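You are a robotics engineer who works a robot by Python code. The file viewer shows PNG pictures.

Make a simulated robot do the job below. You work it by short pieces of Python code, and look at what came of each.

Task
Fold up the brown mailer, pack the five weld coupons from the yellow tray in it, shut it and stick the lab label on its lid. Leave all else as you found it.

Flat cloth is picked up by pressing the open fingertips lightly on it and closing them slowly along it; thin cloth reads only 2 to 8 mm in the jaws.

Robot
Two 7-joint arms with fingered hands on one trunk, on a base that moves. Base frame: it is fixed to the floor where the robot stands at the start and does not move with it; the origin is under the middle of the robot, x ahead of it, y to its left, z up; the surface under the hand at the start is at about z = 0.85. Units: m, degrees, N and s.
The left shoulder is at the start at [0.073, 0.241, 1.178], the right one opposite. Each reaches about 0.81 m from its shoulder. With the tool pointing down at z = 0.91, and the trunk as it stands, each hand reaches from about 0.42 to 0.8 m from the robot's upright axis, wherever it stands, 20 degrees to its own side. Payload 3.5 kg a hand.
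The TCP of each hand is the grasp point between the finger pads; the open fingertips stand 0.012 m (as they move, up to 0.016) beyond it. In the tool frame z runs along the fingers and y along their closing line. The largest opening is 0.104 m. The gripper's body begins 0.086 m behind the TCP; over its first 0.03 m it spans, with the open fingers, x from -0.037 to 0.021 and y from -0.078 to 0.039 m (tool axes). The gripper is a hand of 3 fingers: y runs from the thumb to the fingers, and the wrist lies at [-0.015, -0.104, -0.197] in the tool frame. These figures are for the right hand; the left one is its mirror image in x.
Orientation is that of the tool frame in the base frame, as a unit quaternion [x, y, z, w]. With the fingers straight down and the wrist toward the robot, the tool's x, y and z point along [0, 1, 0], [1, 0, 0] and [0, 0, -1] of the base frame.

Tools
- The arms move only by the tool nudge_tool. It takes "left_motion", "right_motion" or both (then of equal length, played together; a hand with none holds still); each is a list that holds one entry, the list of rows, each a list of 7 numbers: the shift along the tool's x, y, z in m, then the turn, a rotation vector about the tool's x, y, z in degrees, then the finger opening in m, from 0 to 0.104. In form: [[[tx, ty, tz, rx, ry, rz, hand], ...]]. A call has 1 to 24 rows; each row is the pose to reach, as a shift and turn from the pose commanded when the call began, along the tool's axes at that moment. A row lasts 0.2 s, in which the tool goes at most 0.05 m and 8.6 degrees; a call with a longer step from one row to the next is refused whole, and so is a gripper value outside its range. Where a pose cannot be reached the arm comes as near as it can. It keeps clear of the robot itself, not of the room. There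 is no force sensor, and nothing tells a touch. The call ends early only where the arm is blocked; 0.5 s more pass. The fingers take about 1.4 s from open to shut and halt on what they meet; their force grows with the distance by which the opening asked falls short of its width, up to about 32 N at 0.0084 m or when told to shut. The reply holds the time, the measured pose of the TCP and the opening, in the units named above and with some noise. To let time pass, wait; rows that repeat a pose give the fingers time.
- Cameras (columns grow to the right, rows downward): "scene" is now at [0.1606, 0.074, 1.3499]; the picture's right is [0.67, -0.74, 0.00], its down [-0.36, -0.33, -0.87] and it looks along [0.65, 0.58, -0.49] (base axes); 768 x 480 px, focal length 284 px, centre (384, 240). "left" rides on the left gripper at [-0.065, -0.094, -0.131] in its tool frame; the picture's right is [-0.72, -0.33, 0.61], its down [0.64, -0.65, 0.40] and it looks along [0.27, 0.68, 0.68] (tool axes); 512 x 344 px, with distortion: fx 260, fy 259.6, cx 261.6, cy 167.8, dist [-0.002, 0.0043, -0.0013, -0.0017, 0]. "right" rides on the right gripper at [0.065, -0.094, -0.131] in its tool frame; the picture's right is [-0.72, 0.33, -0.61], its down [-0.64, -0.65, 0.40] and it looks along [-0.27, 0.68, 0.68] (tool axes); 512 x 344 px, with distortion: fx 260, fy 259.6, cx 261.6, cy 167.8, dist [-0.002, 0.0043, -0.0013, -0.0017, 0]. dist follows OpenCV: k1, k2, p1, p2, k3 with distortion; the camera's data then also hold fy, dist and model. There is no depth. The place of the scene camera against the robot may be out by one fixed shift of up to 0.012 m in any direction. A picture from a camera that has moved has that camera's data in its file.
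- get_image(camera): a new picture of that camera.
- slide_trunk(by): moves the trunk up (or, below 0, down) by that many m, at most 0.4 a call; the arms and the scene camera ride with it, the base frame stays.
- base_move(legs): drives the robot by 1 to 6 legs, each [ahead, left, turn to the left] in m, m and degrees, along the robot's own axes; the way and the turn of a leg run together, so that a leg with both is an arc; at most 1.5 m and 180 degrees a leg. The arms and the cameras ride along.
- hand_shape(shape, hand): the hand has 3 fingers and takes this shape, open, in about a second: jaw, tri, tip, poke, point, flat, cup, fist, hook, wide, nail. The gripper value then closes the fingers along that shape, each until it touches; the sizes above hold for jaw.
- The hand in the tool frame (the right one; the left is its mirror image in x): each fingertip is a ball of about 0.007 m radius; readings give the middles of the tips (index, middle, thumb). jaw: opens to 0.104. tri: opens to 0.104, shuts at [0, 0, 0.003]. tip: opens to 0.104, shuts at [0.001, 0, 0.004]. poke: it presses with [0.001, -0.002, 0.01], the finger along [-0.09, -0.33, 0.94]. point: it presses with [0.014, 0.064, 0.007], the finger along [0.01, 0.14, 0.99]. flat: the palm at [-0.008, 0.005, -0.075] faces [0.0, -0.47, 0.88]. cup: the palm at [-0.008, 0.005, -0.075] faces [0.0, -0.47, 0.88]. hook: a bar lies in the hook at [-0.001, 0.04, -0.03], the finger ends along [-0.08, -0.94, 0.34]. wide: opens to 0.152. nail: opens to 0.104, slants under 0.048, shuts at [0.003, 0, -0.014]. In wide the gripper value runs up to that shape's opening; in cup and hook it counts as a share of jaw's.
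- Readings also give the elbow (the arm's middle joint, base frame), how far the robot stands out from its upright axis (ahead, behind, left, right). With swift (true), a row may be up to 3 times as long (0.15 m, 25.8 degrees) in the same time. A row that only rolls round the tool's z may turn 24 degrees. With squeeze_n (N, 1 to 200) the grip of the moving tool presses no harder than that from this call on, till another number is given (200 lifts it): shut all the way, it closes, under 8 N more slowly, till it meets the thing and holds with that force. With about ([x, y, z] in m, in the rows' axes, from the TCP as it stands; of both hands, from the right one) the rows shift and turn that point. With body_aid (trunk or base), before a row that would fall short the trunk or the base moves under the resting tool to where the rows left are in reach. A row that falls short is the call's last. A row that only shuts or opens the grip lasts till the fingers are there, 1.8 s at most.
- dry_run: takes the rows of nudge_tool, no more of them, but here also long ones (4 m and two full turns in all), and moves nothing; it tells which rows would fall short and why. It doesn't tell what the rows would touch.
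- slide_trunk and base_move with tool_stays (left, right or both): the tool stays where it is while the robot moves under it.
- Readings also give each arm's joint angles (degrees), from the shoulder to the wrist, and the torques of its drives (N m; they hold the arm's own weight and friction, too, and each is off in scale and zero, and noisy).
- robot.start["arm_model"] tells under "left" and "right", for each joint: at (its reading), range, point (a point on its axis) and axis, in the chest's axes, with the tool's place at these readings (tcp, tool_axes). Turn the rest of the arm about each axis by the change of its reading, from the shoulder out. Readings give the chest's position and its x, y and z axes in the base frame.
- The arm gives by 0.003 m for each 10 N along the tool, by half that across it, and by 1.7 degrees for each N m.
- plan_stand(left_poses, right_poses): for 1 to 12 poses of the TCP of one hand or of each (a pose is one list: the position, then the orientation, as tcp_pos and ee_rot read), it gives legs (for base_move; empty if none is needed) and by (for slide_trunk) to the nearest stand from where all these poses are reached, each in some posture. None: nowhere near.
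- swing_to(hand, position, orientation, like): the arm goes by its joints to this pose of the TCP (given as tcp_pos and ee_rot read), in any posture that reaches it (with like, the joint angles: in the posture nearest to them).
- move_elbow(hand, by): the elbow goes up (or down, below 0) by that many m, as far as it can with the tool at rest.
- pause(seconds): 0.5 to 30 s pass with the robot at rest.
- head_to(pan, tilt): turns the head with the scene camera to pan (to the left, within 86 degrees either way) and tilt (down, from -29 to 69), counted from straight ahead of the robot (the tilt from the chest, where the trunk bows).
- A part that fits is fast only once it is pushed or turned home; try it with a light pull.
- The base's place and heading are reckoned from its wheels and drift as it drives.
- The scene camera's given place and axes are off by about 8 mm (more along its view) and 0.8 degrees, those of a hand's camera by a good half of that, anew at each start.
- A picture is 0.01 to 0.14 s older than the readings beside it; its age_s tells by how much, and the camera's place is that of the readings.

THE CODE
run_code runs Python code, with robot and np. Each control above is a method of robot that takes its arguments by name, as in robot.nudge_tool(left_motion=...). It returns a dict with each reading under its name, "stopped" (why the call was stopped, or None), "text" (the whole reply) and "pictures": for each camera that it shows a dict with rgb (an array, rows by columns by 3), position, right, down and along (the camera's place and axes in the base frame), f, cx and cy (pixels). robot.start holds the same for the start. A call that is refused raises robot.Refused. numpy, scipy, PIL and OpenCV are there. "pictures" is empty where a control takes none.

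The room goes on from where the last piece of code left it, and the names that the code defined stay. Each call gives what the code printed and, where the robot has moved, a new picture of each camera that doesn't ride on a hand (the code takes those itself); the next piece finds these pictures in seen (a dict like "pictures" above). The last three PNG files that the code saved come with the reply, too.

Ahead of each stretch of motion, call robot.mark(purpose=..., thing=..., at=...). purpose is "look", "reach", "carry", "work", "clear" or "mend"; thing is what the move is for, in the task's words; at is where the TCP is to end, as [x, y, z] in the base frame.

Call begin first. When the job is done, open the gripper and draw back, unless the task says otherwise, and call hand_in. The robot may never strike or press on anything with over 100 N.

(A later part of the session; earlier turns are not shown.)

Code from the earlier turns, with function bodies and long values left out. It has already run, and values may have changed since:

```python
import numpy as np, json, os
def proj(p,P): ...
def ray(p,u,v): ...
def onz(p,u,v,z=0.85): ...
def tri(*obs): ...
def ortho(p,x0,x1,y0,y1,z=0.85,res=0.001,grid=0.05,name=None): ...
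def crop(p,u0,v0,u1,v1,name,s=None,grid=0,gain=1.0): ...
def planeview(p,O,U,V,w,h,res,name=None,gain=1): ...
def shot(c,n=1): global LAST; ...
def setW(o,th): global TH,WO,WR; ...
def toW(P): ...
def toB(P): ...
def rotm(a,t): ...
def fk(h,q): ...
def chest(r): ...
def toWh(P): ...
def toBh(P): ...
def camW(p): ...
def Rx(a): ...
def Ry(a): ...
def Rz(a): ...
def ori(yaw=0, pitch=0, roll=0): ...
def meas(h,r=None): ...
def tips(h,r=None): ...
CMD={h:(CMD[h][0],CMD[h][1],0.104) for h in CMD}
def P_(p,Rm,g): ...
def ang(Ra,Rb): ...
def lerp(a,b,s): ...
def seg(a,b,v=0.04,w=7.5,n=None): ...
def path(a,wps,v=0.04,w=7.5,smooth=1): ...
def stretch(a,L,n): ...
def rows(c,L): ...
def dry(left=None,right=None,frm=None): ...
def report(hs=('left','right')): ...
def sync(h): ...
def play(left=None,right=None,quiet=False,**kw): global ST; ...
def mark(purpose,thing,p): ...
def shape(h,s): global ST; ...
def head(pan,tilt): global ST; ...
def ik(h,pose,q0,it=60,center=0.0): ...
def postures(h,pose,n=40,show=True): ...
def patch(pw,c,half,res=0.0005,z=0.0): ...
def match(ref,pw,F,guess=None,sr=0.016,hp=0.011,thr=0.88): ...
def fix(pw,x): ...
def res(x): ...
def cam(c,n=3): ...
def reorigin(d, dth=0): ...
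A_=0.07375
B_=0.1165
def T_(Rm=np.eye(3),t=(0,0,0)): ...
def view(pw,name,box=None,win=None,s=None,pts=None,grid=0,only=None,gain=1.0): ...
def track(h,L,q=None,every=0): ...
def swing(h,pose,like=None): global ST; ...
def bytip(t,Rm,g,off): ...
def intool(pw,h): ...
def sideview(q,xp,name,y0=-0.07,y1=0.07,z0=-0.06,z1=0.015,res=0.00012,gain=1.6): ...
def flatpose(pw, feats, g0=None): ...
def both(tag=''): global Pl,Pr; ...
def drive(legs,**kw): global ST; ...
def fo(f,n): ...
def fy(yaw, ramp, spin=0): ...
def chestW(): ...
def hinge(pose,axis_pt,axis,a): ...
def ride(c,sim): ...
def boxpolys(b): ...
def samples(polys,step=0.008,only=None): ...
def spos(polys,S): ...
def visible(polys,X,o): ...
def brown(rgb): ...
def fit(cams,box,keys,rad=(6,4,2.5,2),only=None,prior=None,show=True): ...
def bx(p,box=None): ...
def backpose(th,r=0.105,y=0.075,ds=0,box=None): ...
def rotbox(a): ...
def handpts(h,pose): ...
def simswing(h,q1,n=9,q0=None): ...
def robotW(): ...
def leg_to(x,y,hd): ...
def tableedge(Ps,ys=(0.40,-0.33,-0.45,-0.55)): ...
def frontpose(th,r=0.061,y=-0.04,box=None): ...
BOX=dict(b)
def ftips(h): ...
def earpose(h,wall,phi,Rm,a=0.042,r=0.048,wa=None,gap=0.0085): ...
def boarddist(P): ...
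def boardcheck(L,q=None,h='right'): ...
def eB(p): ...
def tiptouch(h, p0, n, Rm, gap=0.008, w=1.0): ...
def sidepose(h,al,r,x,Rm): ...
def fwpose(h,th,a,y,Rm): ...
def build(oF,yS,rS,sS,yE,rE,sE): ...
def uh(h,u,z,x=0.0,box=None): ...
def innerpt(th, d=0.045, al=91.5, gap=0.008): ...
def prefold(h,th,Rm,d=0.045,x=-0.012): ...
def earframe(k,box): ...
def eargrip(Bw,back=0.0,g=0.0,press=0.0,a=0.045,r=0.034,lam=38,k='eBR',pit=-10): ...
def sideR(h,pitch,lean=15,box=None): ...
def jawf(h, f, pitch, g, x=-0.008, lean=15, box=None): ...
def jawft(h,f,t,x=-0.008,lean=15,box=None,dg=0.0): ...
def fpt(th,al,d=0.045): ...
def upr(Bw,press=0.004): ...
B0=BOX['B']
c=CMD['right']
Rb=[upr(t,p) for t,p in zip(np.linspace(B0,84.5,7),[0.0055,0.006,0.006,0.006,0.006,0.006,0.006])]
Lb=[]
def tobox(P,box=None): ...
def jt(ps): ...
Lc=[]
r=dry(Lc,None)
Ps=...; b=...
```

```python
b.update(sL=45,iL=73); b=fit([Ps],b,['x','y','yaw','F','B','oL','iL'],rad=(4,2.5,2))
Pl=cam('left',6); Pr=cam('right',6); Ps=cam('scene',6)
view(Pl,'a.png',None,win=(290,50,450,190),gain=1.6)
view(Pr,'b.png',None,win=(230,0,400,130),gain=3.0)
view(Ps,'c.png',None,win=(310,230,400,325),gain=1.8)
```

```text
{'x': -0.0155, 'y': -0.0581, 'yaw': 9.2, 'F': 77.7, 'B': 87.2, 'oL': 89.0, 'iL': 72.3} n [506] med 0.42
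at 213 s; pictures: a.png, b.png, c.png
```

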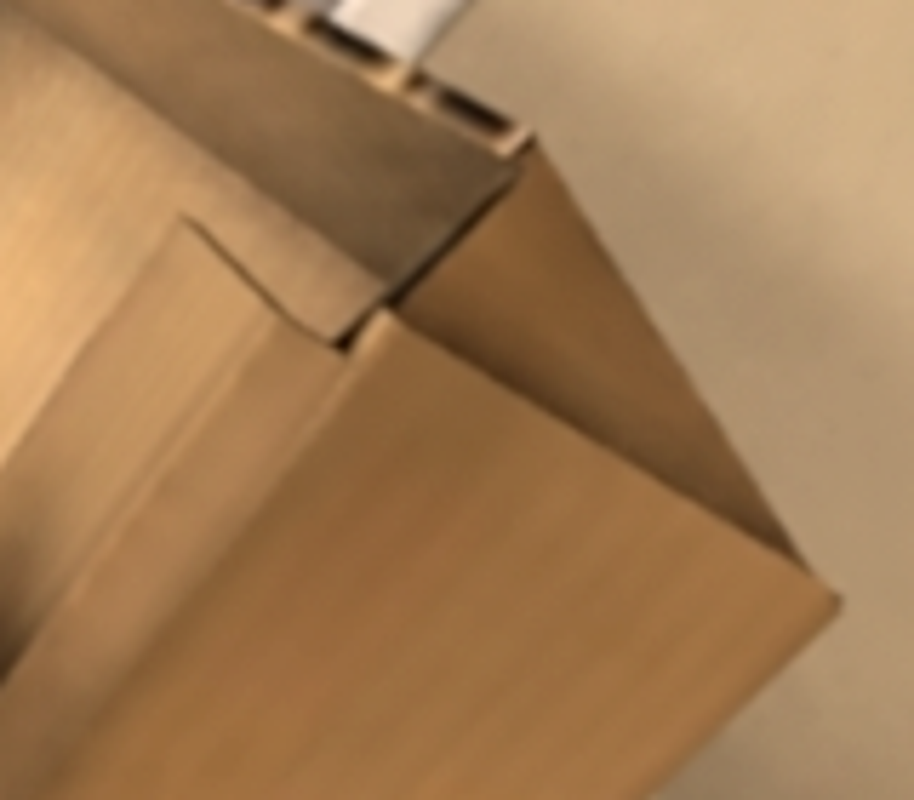

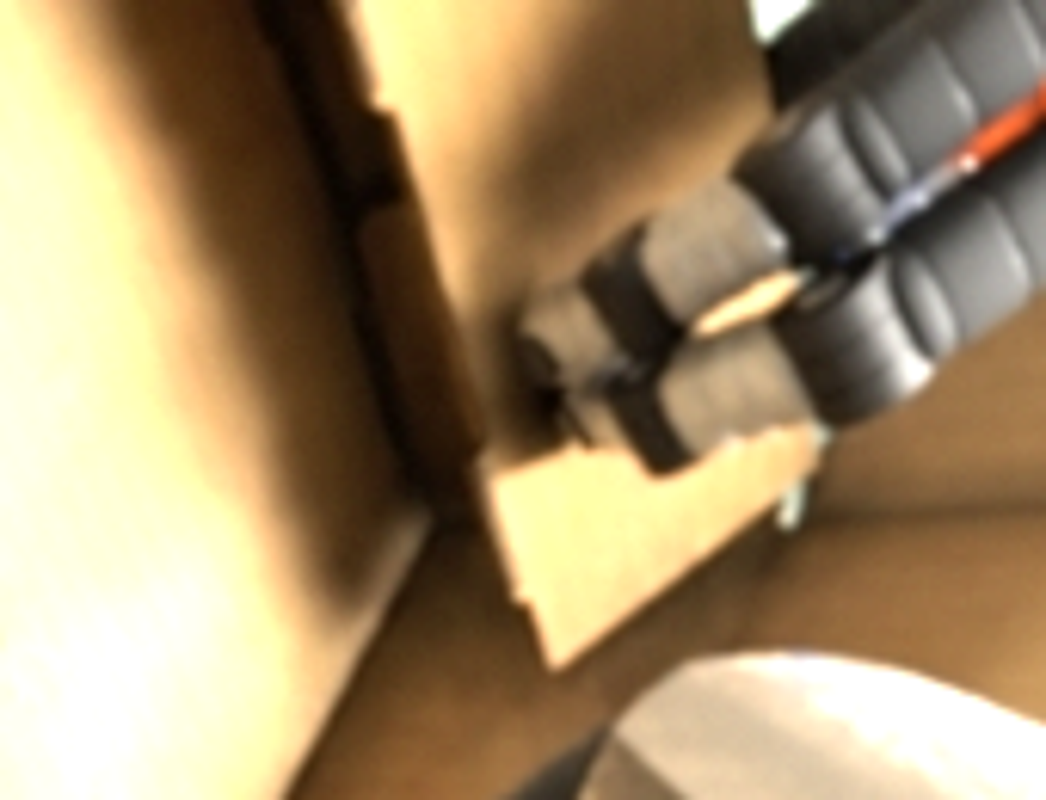

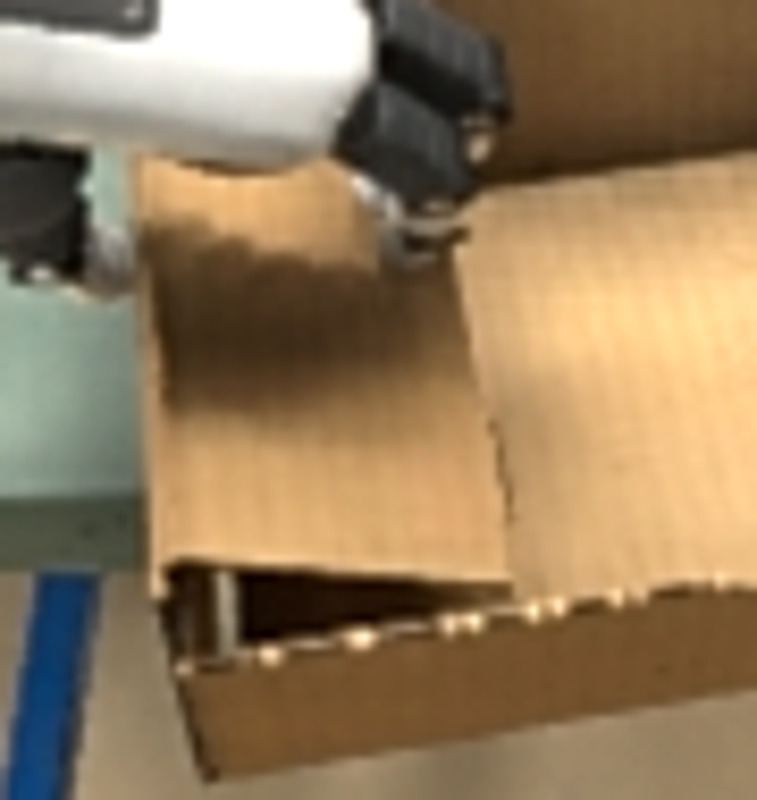

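```python
BOX.update(b); report()
def earpress(hh,g,ov=0.014,slope=10,dyaw=-8,tilt=8,x=0.0,box=None):
    box=box or BOX
    z=Rz(box['yaw']+90+dyaw)@np.array([np.cos(np.radians(slope)),0,-np.sin(np.radians(slope))])
    y=np.cross(z,[0,0,1.0]); y/=np.linalg.norm(y); Rm=np.array([np.cross(y,z),y,z]).T; Rm=Rm@Rz(-tilt)
    return (bx([x,-0.120+ov-0.003,hh],box),Rm,g)
e=earpress(0.098,0.045); print(np.round(e[1],2), np.round(e[0],3))
T=np.array([[0.006,0.029,0.003],[-0.011,0.029,0.003],[0,-0.029,0.003]]); print(np.round(tobox(e[0]+T@e[1].T),3))
c=CMD['right']
Rr=[(c[0]+[0,0,0.004],c[1],0.012),(c[0]+[0,0,0.005],c[1],0.026),(c[0]-0.012*c[1][:,2]+[0,0,0.005],c[1],0.04)]
mid=lerp(c,e,0.25)
Rr+=path(Rr[-1],[(np.array([0.015,-0.158,0.105]),mid[1],0.05),(np.array([0.002,-0.17,0.112]),lerp(c,e,0.7)[1],0.05),e],v=0.025,w=8)
print(len(Rr),ang(c[1],e[1])); track('right',Rr+[earpress(0.084,0.025)],every=3); boardcheck(Rr+[earpress(0.084,0.025)]); r=dry(None,Rr+[earpress(0.084,0.025)])
```

```text
left tcp [-0.0133  0.0399  0.062 ] err mm [ 3.1 -2.8 10.4] rot [-1.9 -1.   0.1] g 0.0497 q [67.9, 42.4, -67.1, 111.5, 68.4, -55.3, -22.8]
   tips tool [[-0.0041, 0.0357, 0.0039], [0.0108, 0.0328, 0.0044], [0.0002, -0.0294, 0.0033]] 
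   tips W [[-0.0117, 0.0039, 0.0594], [0.0022, 0.0088, 0.0631], [-0.0158, 0.069, 0.057]] tq [1.54, 3.37, -4.01, 0.74, 0.87, -3.24, -0.01] elb [-0.21  0.39  0.21]
right tcp [ 0.0473 -0.1518  0.0486] err mm [ 0.8 -1.3  3.6] rot [ 0.1 -0.2 -0.2] g 0.0035 q [71.5, 39.0, -69.5, 98.0, 72.9, -54.6, -53.1]
   tips tool [[0.0062, 0.0039, 0.0005], [-0.0132, 0.0045, 0.0021], [-0.0009, -0.0077, 0.0017]] 
   tips W [[0.042, -0.1486, 0.0447], [0.0595, -0.1462, 0.0527], [0.0493, -0.1595, 0.0484]] tq [7.08, 0.75, 3.04, 1.65, 0.35, 0.09, 0.11] elb [-0.22 -0.44  0.22]
[[-0.14  0.99 -0.02]
 [ 0.17  0.04  0.98]
 [ 0.98  0.14 -0.17]] [ 0.002 -0.166  0.098]
[[ 0.028 -0.108  0.107]
 [ 0.03  -0.111  0.091]
 [-0.028 -0.103  0.094]]
21 131.2312105863814
   0 [ 72  39 -69  98  73 -55 -53] 0.0 elb [-0.22 -0.44  0.22] wr [-0.03 -0.24  0.24]
   3 [ 72  41 -67 100  78 -56 -49] 0.0 elb [-0.23 -0.45  0.23] wr [-0.03 -0.25  0.26]
   6 [ 70  44 -61  99  91 -56 -43] 0.0 elb [-0.24 -0.47  0.23] wr [-0.03 -0.29  0.27]
   9 [ 65  47 -56  96 103 -53 -37] 0.0 elb [-0.26 -0.48  0.22] wr [-0.02 -0.33  0.25]
   12 [ 58  49 -52  94 115 -48 -31] 0.0 elb [-0.28 -0.48  0.2 ] wr [-0.03 -0.36  0.22]
   15 [ 49  50 -47  94 126 -41 -25] 0.0 elb [-0.3  -0.49  0.18] wr [-0.05 -0.38  0.18]
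   18 [ 39  50 -43  95 136 -32 -19] 0.0 elb [-0.33 -0.49  0.16] wr [-0.07 -0.38  0.13]
   21 [ 31  47 -40  95 143 -27 -17] 0.0 elb [-0.35 -0.48  0.13] wr [-0.1  -0.37  0.09]
right end [ 31  47 -40  95 143 -27 -17] worst 0.0 margin 21.5 elb [-0.35 -0.48  0.13] wr [-0.1  -0.37  0.09]
board clearance wrist,forearm,hand,cam [0.131 0.131 0.072 0.164]
every row is in reach
right fingertips at the last pose, as now bent (base frame): [[0.228, 0.426, 0.94], [0.23, 0.425, 0.922], [0.218, 0.421, 0.932]]
at 213 s; pictures: scene
```

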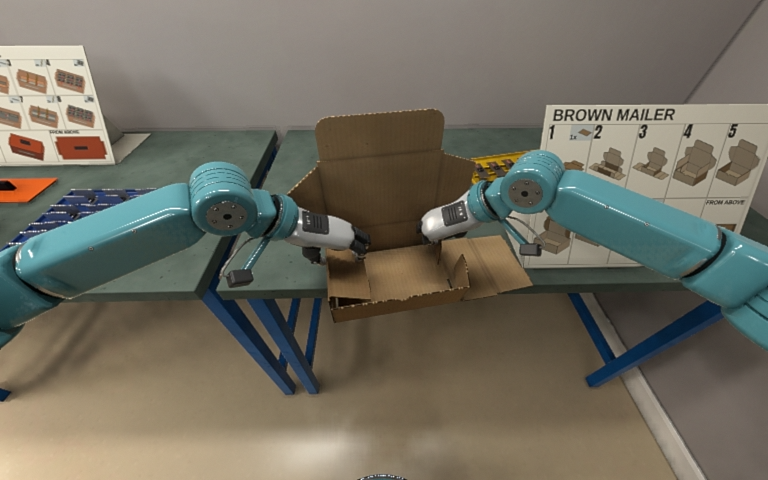

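```python
e=earpress(0.100,0.047,dyaw=-3,tilt=9)
Rr=[(c[0]+[0,0,0.004],c[1],0.012),(c[0]+[0.002,0,0.006],c[1],0.026),(c[0]-0.012*c[1][:,2]+[0.004,-0.003,0.008],c[1],0.04)]
Rr+=path(Rr[-1],[(np.array([0.02,-0.16,0.108]),lerp(c,e,0.25)[1],0.05),(np.array([0.002,-0.17,0.114]),lerp(c,e,0.7)[1],0.05),e],v=0.025,w=8.3)
m=meas('left'); cl=CMD['left']; tl=lerp(cl,(m[0],m[1],0.0),0.68); Ll=seg(cl,(tl[0],tl[1],0.047),n=3)
r=dry(Ll,Rr)
if 'every row' in r['text']:
    mark("mend","front and back wall of the brown mailer",e[0])
    play(left=Ll,right=Rr)
    Ps=cam('scene'); Pr=cam('right'); b=dict(BOX); b.update(B=78,eBR=82); b=fit([Ps],b,['x','y','yaw','F','B','oL','iL'],rad=(8,6,4,2.5,2))
    view(Ps,'a.png',b,win=(280,150,540,340),pts=list(tips('right')))
    view(Pr,'b.png',b,pts=list(tips('right')))
```

```text
every row is in reach
left fingertips at the last pose, as now bent (base frame): [[0.148, 0.576, 0.906], [0.159, 0.585, 0.91], [0.119, 0.635, 0.904]]
right fingertips at the last pose, as now bent (base frame): [[0.227, 0.426, 0.956], [0.23, 0.425, 0.938], [0.218, 0.421, 0.947]]
left tcp [-0.013   0.0385  0.0621] err mm [ 1.3 -2.3  3.4] rot [-0.7 -0.3 -0. ] g 0.0492 q [68.0, 42.2, -67.1, 111.6, 68.4, -55.5, -22.7]
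   tips tool [[-0.004, 0.0351, 0.0036], [0.0111, 0.0325, 0.0041], [0.0002, -0.0294, 0.0033]] 
   tips W [[-0.0115, 0.0031, 0.0599], [0.0026, 0.0077, 0.0636], [-0.0155, 0.0676, 0.057]] tq [7.19, 2.4, 2.17, 1.11, 0.26, -0.96, -0.01] elb [-0.21  0.39  0.21]
right tcp [ 0.0005 -0.1664  0.1004] err mm [-1.5 -0.7  0.4] rot [ 0.1 -0.1  0.2] g 0.0478 q [34.7, 46.4, -39.9, 91.7, 142.0, -34.0, -15.5]
   tips tool [[0.006, 0.0309, 0.0043], [-0.0114, 0.0304, 0.0049], [0.0002, -0.0327, 0.0025]] 
   tips W [[0.0292, -0.157, 0.1103], [0.0317, -0.1592, 0.0932], [-0.0318, -0.1684, 0.0951]] tq [7.1, 4.9, 5.19, 4.77, 0.48, -0.19, -0.02] elb [-0.34 -0.47  0.14]
{'x': -0.0181, 'y': -0.056, 'yaw': 8.5, 'F': 77.0, 'B': 79.1, 'oL': 90.6, 'iL': 70.9} n [580] med 0.46
at 218 s; pictures: scene, a.png, b.png
```

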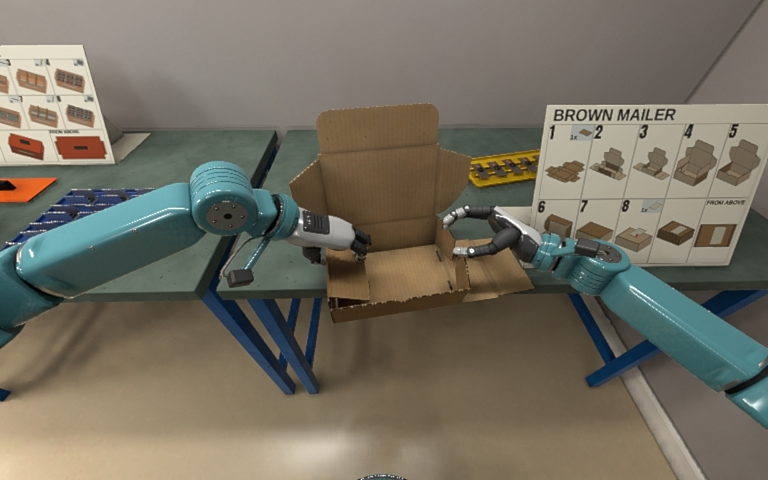

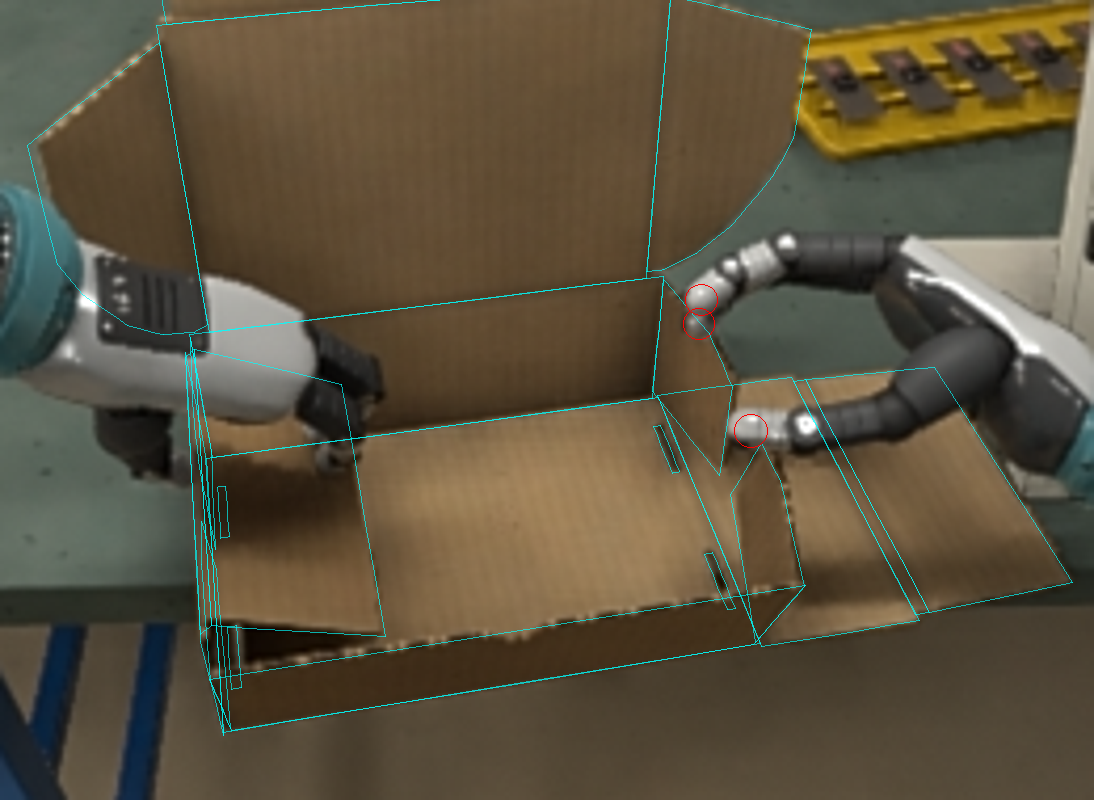

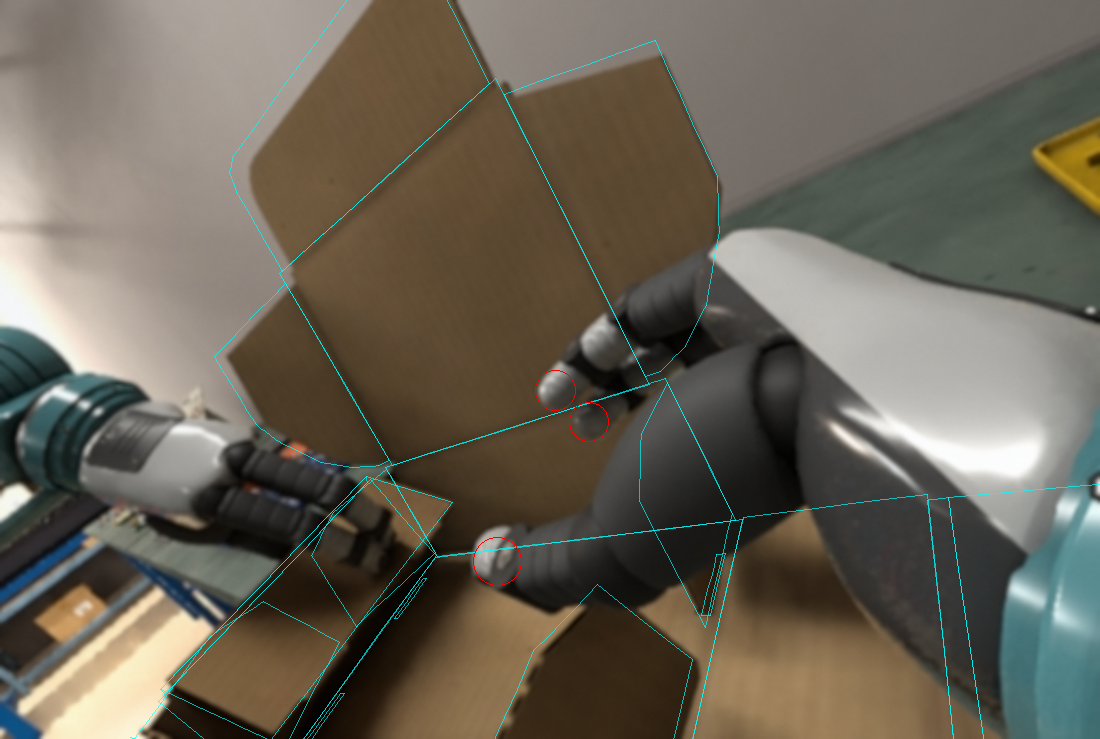

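```python
BOX.update(b)
EP=lambda hh,g: earpress(hh,g,ov=0.015,dyaw=-1,tilt=7,x=-0.003)
Rr=[EP(0.099,0.058),EP(0.096,0.068),EP(0.092,0.07),EP(0.0895,0.068),EP(0.0885,0.066),EP(0.087,0.061),EP(0.0855,0.056),EP(0.084,0.051),EP(0.083,0.048)]
cl=CMD['left']; tl=jawft('left',fpt(106,90.5,0.055),(-0.007,0.056),x=0.016,lean=17,dg=-0.002)
print(np.round(cl[0],4),cl[2],np.round(tl[0],4),tl[2],ang(cl[1],tl[1]))
Ll=[cl]*3+seg(cl,tl,n=3)
r=dry(Ll,Rr)
if 'every row' in r['text']:
    mark("work","right ears of the brown mailer",Rr[-1][0])
    play(left=Ll,right=Rr)
    Ps=cam('scene'); Pr=cam('right'); Pl=cam('left'); b=dict(BOX); b.update(B=87,F=87,iL=61); b=fit([Ps],b,['x','y','yaw','F','B','oL','iL'],rad=(8,6,4,2.5,2))
    view(Ps,'a.png',b,win=(280,150,540,340),pts=list(tips('right')))
    view(Pr,'b.png',b,pts=list(tips('right'))); view(Pl,'c.png',b)
```

```text
[-0.0143  0.0408  0.0587] 0.047 [-0.0142  0.0357  0.0659] 0.05548190992295812 8.948870975322738
every row is in reach
left fingertips at the last pose, as now bent (base frame): [[0.148, 0.571, 0.918], [0.159, 0.581, 0.922], [0.123, 0.629, 0.907]]
right fingertips at the last pose, as now bent (base frame): [[0.242, 0.442, 0.942], [0.244, 0.44, 0.925], [0.189, 0.409, 0.929]]
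left tcp [-0.0141  0.036   0.0657] err mm [ 0.2  0.3 -0.2] rot [-0.  -0.   0.2] g 0.0557 q [63.8, 45.3, -64.5, 111.9, 74.1, -46.8, -30.0]
   tips tool [[-0.005, 0.0358, 0.0038], [0.0106, 0.0341, 0.0037], [-0.0005, -0.0367, 0.0033]] 
   tips W [[-0.0146, -0.0002, 0.068], [0.0, 0.0037, 0.0723], [-0.0166, 0.0712, 0.0549]] tq [10.45, 2.24, 5.3, 1.92, 0.0, 0.71, 0.05] elb [-0.23  0.4   0.21]
right tcp [-0.0043 -0.1634  0.0857] err mm [ 0.8 -0.1  2.7] rot [-0.2 -0.1 -0.2] g 0.0479 q [33.9, 46.2, -40.6, 91.1, 141.4, -34.5, -15.0]
   tips tool [[0.006, 0.0309, 0.0043], [-0.0108, 0.0336, 0.004], [0.0008, -0.032, 0.0028]] 
   tips W [[0.0246, -0.1537, 0.0946], [0.0297, -0.1563, 0.0785], [-0.0362, -0.1652, 0.0821]] tq [4.96, 5.37, 2.12, 2.85, -0.24, -0.57, -0.19] elb [-0.34 -0.47  0.13]
{'x': -0.0185, 'y': -0.0558, 'yaw': 8.4, 'F': 76.4, 'B': 81.3, 'oL': 89.7, 'iL': 62.1} n [564] med 0.5
at 221 s; pictures: scene, a.png, b.png, c.png
```

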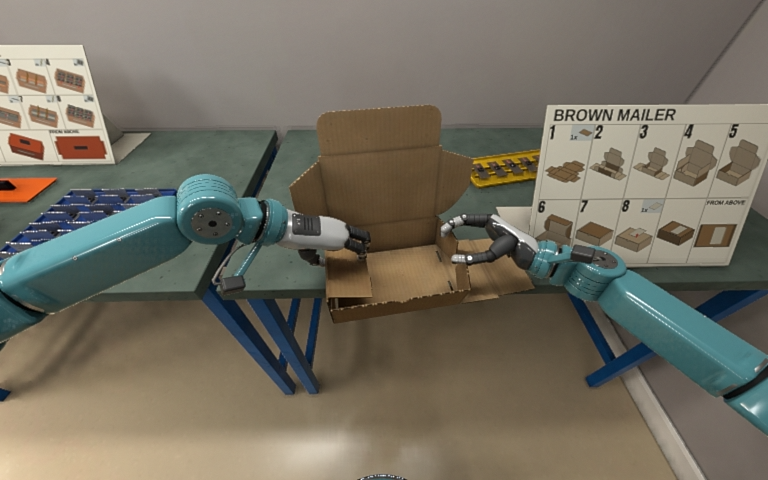

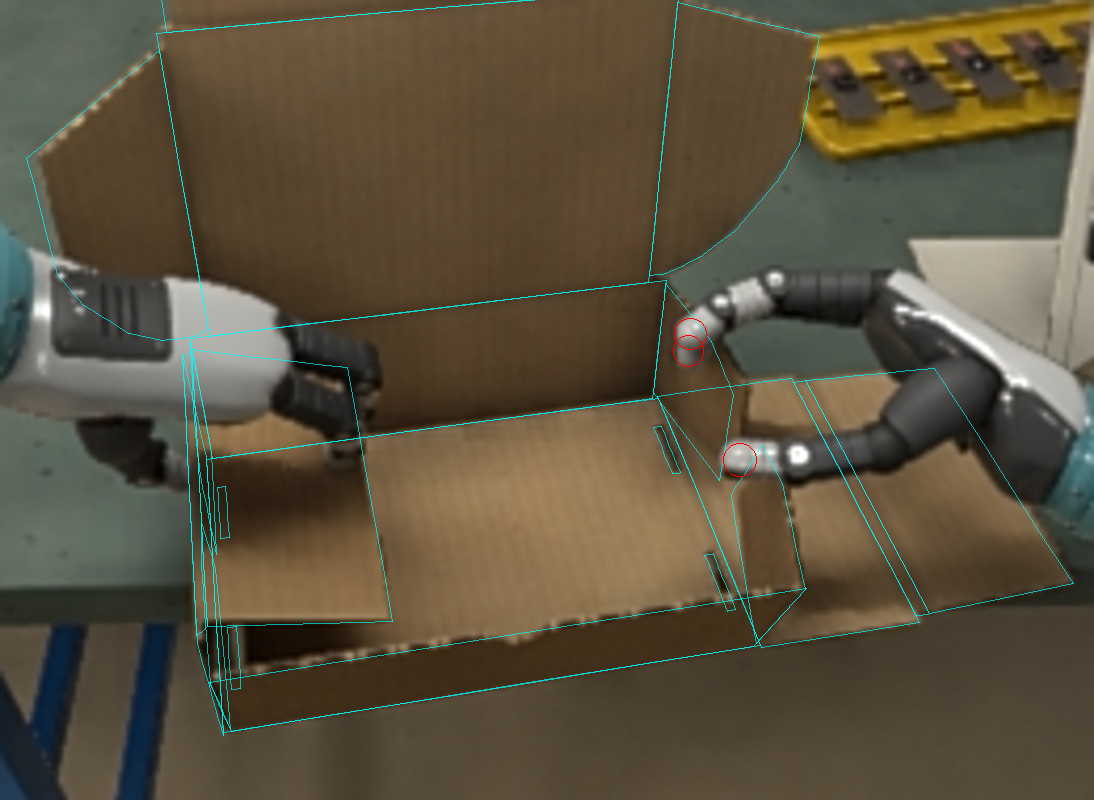

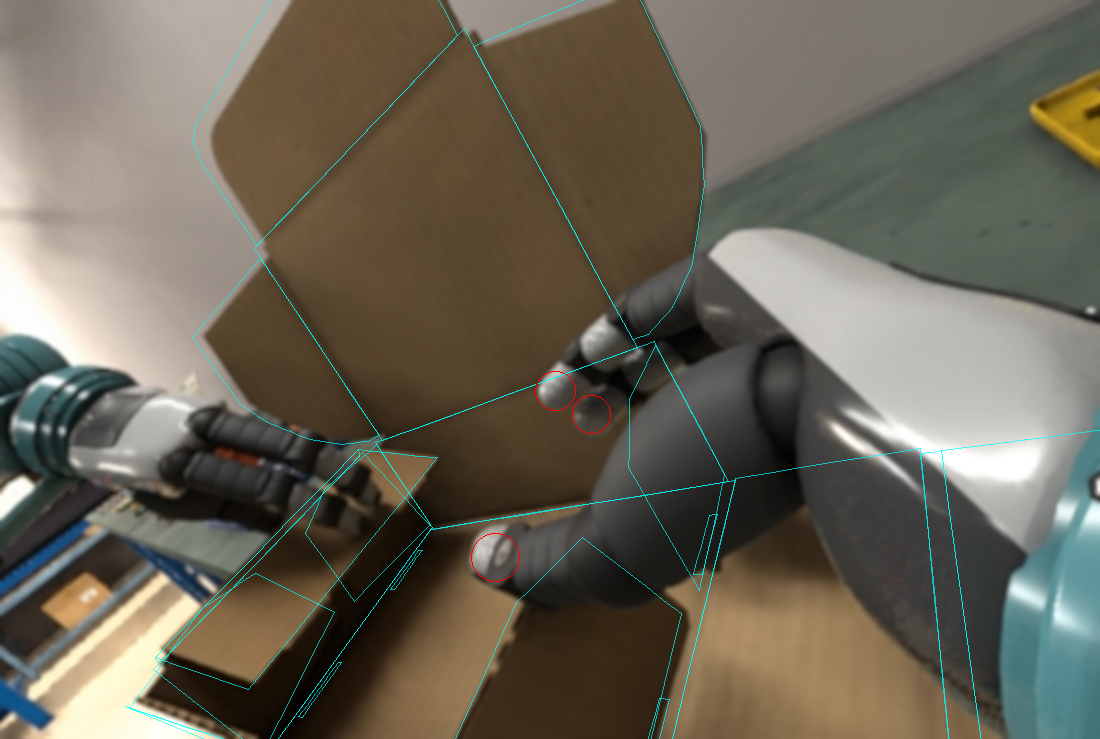

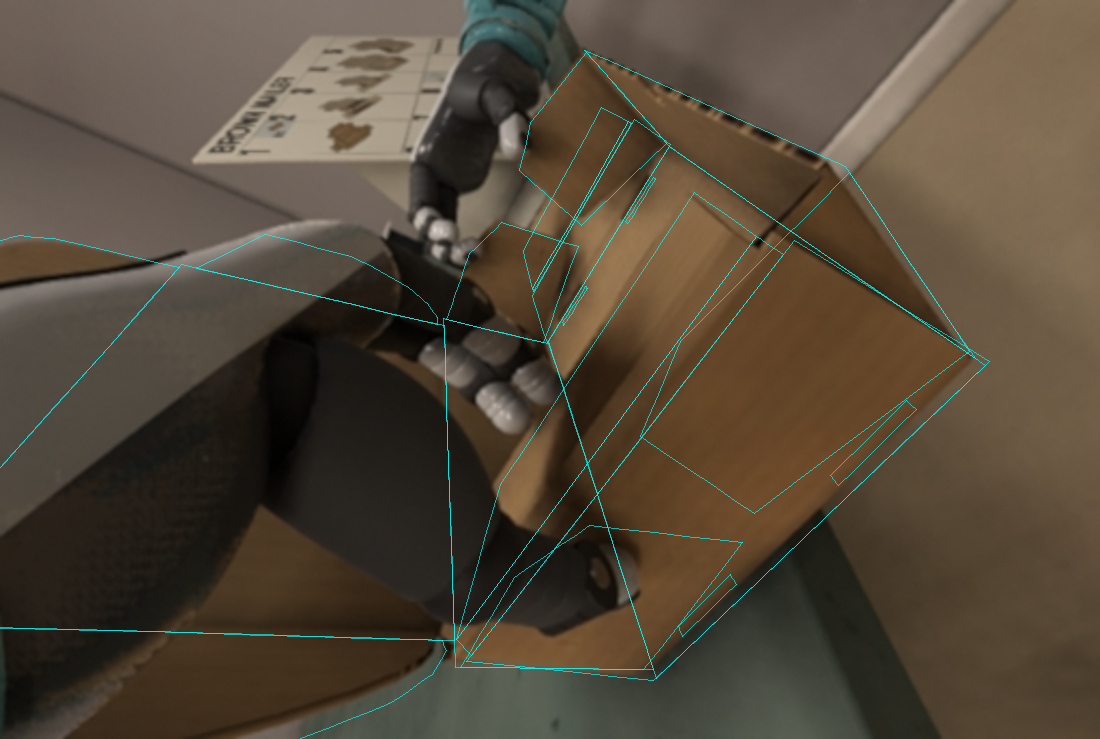

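```python
EP=lambda hh,g,x,t=9: earpress(hh,g,ov=0.015,dyaw=-1,tilt=t,x=x,box=BOX)
Rr=[EP(0.0895,0.054,-0.005,8),EP(0.0905,0.064,-0.010),EP(0.088,0.064,-0.010),EP(0.0845,0.064,-0.010),EP(0.0825,0.061,-0.0095),EP(0.081,0.055,-0.008),EP(0.0795,0.049,-0.007),EP(0.0785,0.044,-0.006)]
play(right=Rr)
Ps=cam('scene'); Pr=cam('right'); Pl=cam('left'); b.update(B=86,F=86,eBR=75); b=fit([Ps],b,['x','y','yaw','F','B','oL','iL','eBR','eFR'],rad=(8,6,4,2.5,2))
print(np.round(tobox(tips('right'),b),4))
view(Ps,'a.png',b,win=(280,150,540,340),pts=list(tips('right')))
view(Pr,'b.png',b,pts=list(tips('right'))); view(Pl,'c.png',b)
```

```text
right tcp [-0.008  -0.1636  0.0809] err mm [0.1 0.1 2.4] rot [ 0.2 -0.1 -0.1] g 0.0361 q [31.7, 44.6, -38.2, 90.0, 141.8, -36.5, -18.7]
   tips tool [[0.0058, 0.0191, 0.0017], [-0.0097, 0.025, 0.0031], [0.0009, -0.0178, 0.0004]] 
   tips W [[0.0094, -0.1582, 0.0892], [0.0178, -0.1582, 0.0749], [-0.0256, -0.1658, 0.0789]] tq [5.42, 4.43, 3.33, 3.71, 0.04, -0.09, -0.01] elb [-0.34 -0.47  0.13]
{'x': -0.0241, 'y': -0.0585, 'yaw': 5.2, 'F': 80.9, 'B': 86.7, 'oL': 87.9, 'iL': 63.2, 'eBR': 74.6, 'eFR': 80.8} n [523] med 0.46
[[ 0.0243 -0.1023  0.0892]
 [ 0.0326 -0.103   0.0749]
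 [-0.0112 -0.1067  0.0789]]
at 224 s; pictures: scene, a.png, b.png, c.png
```

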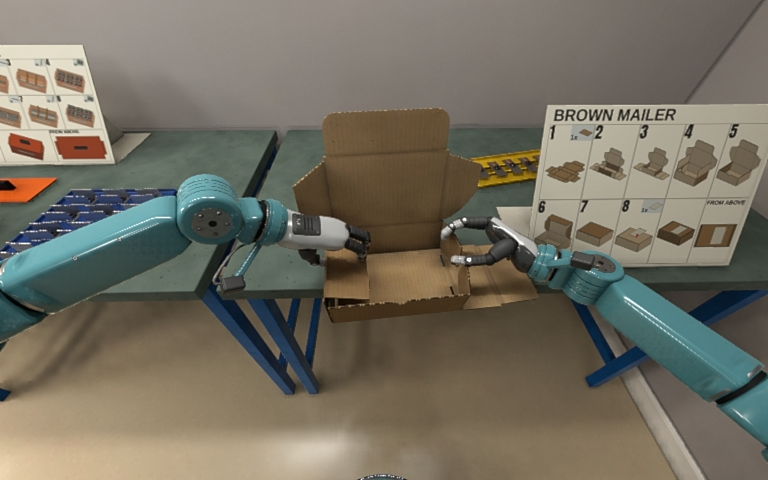

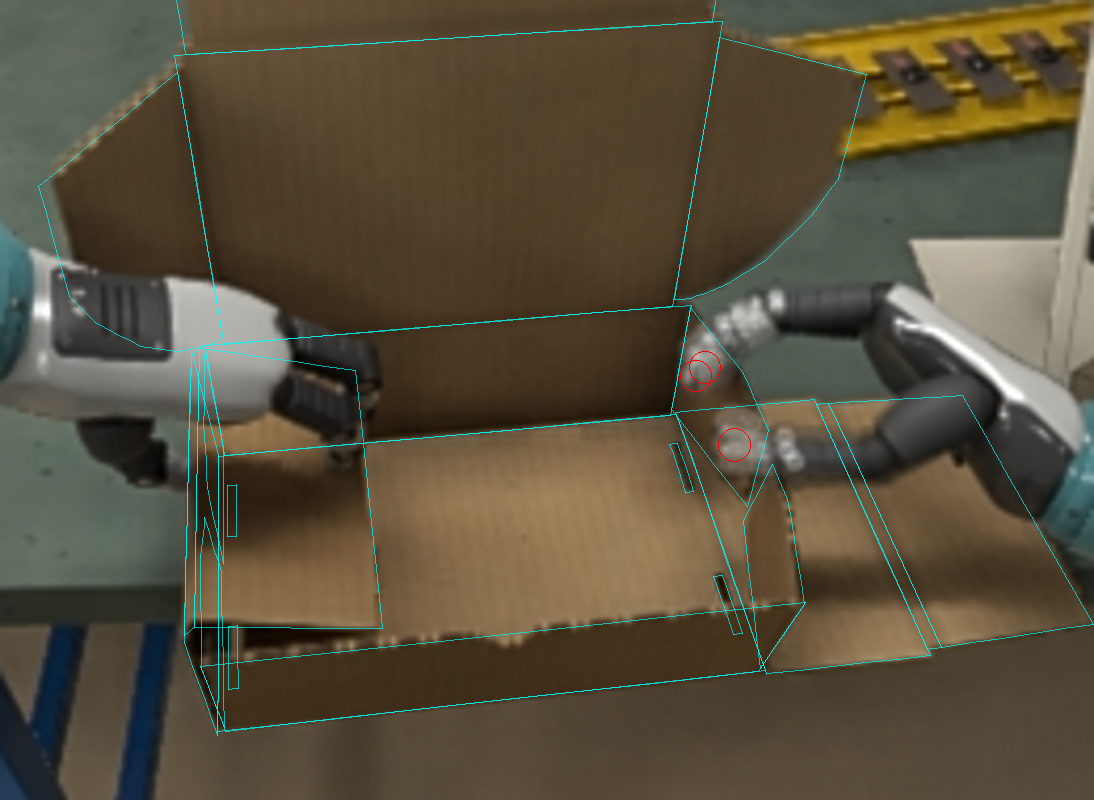

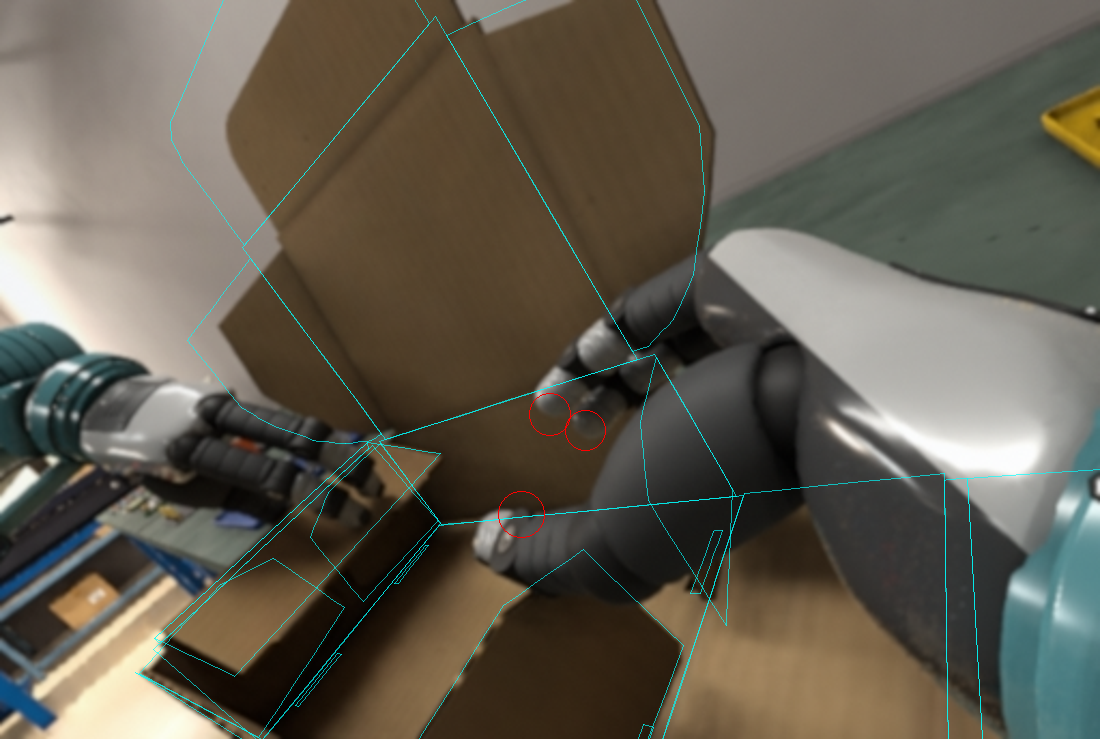

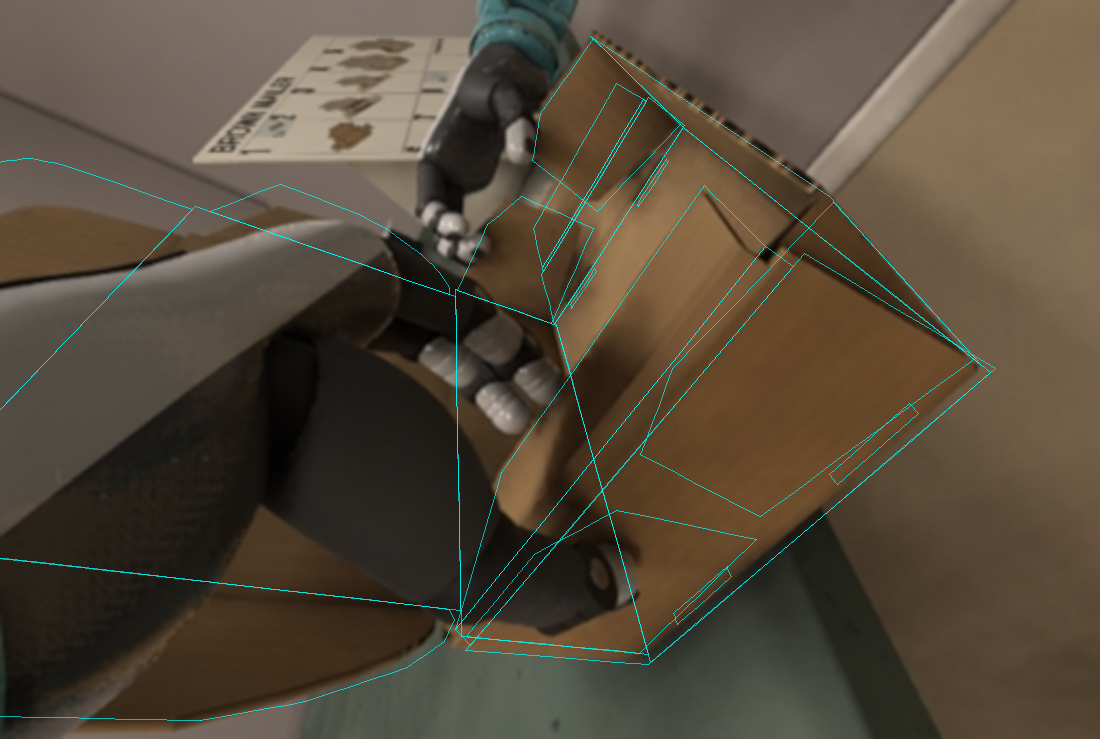

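```python
Ps=cam('scene',5); Pr=cam('right',5); Pl=cam('left',5)
b['B']=83; b=fit([Ps],b,['x','y','yaw','F','B','oL','iL','eBR','eFR'],rad=(6,4,2.5,2)); b2=fit([Ps,Pr,Pl],b,['x','y','yaw','F','B','lid'],rad=(12,8,6,4,2.5,2))
view(Ps,'a.png',b2,win=(280,80,540,340))
view(Pr,'b.png',b2); view(Pl,'c.png',b2)
```

```text
{'x': -0.0242, 'y': -0.0573, 'yaw': 5.0, 'F': 79.2, 'B': 82.6, 'oL': 88.7, 'iL': 63.3, 'eBR': 72.8, 'eFR': 77.9} n [576] med 0.47
{'x': -0.0228, 'y': -0.0598, 'yaw': 5.0, 'F': 79.5, 'B': 84.9, 'lid': -6.0} n [505, 238, 285] med 0.62
at 224 s; pictures: a.png, b.png, c.png
```

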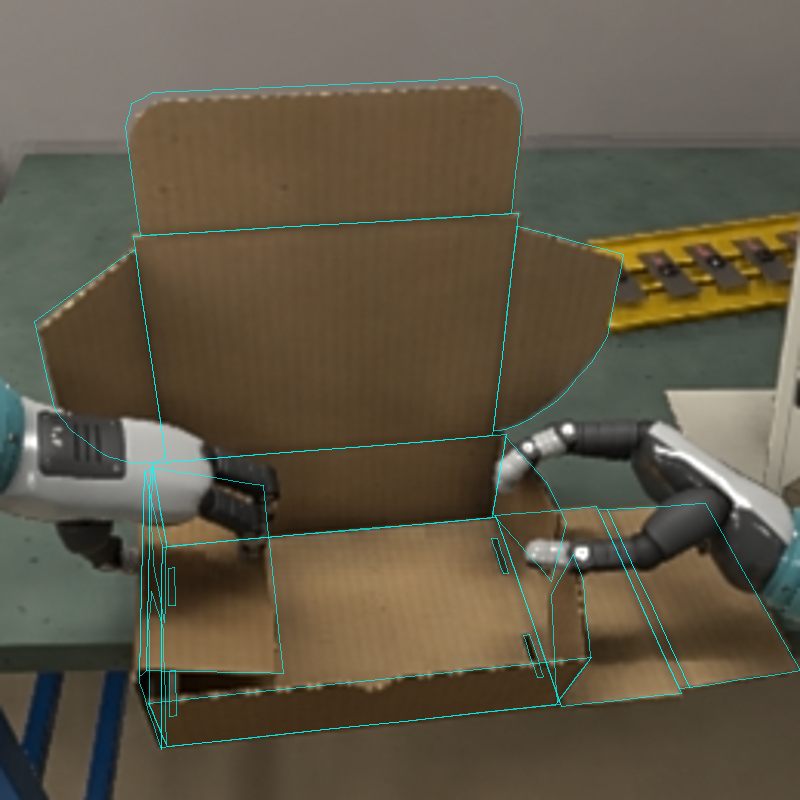

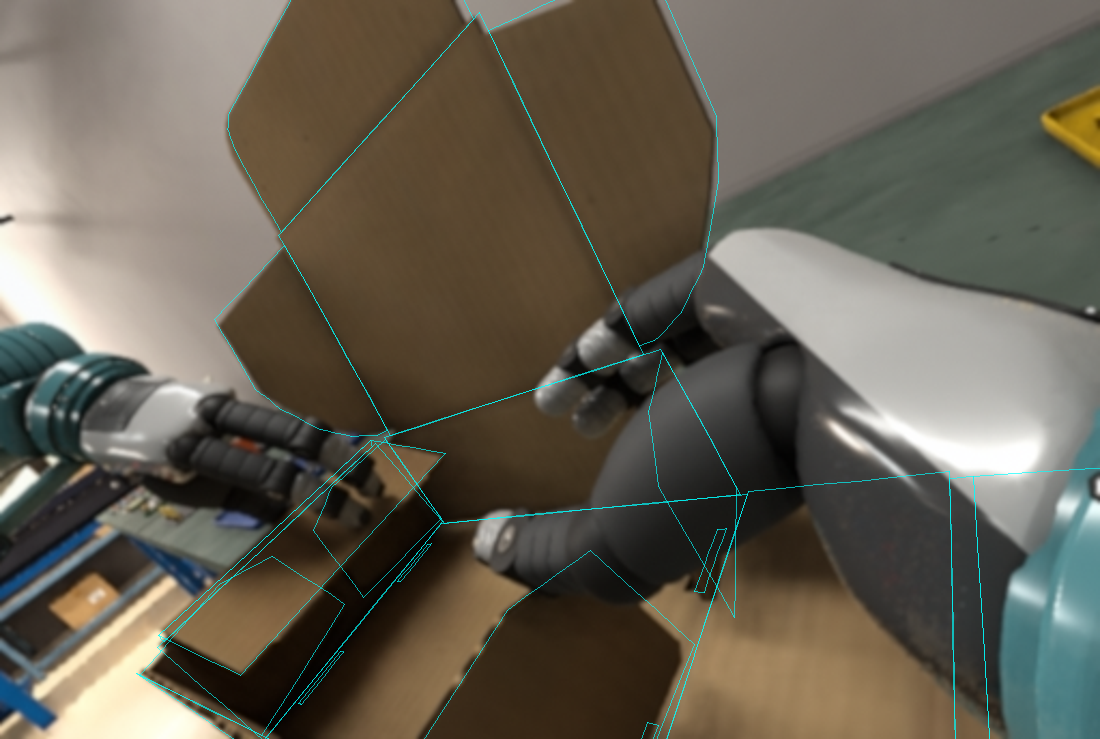

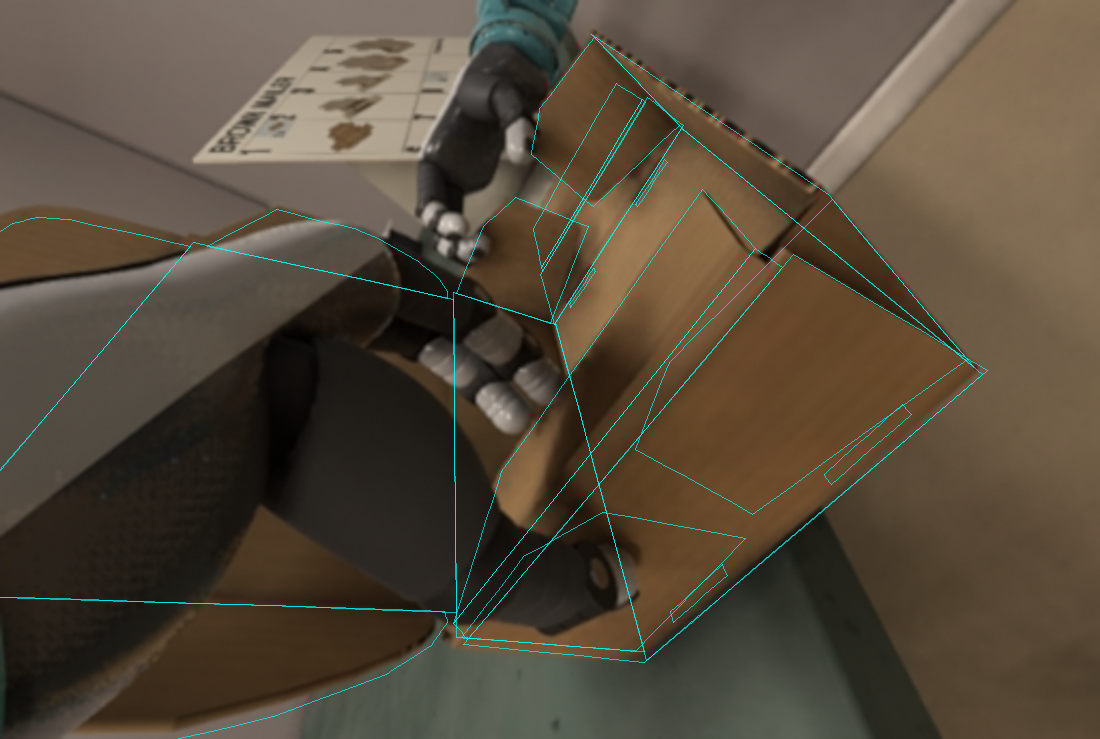

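```python
b.update(B=84.5,lid=-5,F=79.5); BOX.update(b)
Lc=[jawft('left',fpt(th,89,d),(-0.0088,ht),x=0.014,lean=17,dg=-0.002) for th,d,ht in zip([115,123,131,138],[0.052,0.05,0.048,0.046],[0.055,0.053,0.051,0.05])]
for ps in Lc: print([np.round(tobox(t)*[1,-1,1]+[0,B_,0],3).tolist() for t in jt(ps)],round(ps[2],4))
mark("work","left inner wall of the brown mailer",Lc[-1][0])
play(left=Lc); report(['right'])
Ps=cam('scene'); Pl=cam('left'); b=dict(BOX); b.update(sL=50,iL=80); b=fit([Ps],b,['x','y','yaw','F','B','oL','iL'],rad=(8,6,4,2.5,2))
view(Ps,'a.png',b,win=(280,150,540,340),pts=list(tips('left')))
view(Pl,'c.png',b)
```

```text
[[0.014, 0.054, 0.064], [0.017, -0.008, 0.055]] 0.0504
[[0.014, 0.05, 0.058], [0.015, -0.008, 0.053]] 0.046
[[0.014, 0.045, 0.052], [0.014, -0.008, 0.051]] 0.0413
[[0.014, 0.041, 0.049], [0.014, -0.008, 0.05]] 0.0368
left tcp [-0.02    0.0433  0.0525] err mm [ 0.1 -0.   0.4] rot [ 0.   0.1 -0.1] g 0.0377 q [69.3, 40.5, -69.1, 111.8, 66.3, -60.2, -22.2]
   tips tool [[-0.0059, 0.0264, 0.0039], [0.0115, 0.0258, 0.0044], [-0.0001, -0.0242, 0.0034]] 
   tips W [[-0.022, 0.0167, 0.0463], [-0.0053, 0.0188, 0.0509], [-0.0214, 0.0675, 0.0499]] tq [10.9, 2.63, 5.36, 1.8, -0.11, 0.16, 0.09] elb [-0.2   0.38  0.21]
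right tcp [-0.0064 -0.1652  0.0817] err mm [ 1.7 -1.5  3.2] rot [ 0.1 -0.1 -0.2] g 0.0434 q [32.1, 44.7, -38.4, 90.1, 141.7, -36.5, -18.2]
   tips tool [[0.0053, 0.0292, 0.0043], [-0.0109, 0.0293, 0.0027], [0.0001, -0.0313, 0.0029]] 
   tips W [[0.0206, -0.1558, 0.0907], [0.0238, -0.1598, 0.0752], [-0.0373, -0.1671, 0.0764]] tq [4.01, 5.62, 1.24, 2.68, -0.53, -0.59, -0.17] elb [-0.34 -0.47  0.13]
{'x': -0.0258, 'y': -0.0581, 'yaw': 4.7, 'F': 80.8, 'B': 84.6, 'oL': 89.6, 'iL': 90.2} n [560] med 0.46
at 226 s; pictures: scene, a.png, c.png
```

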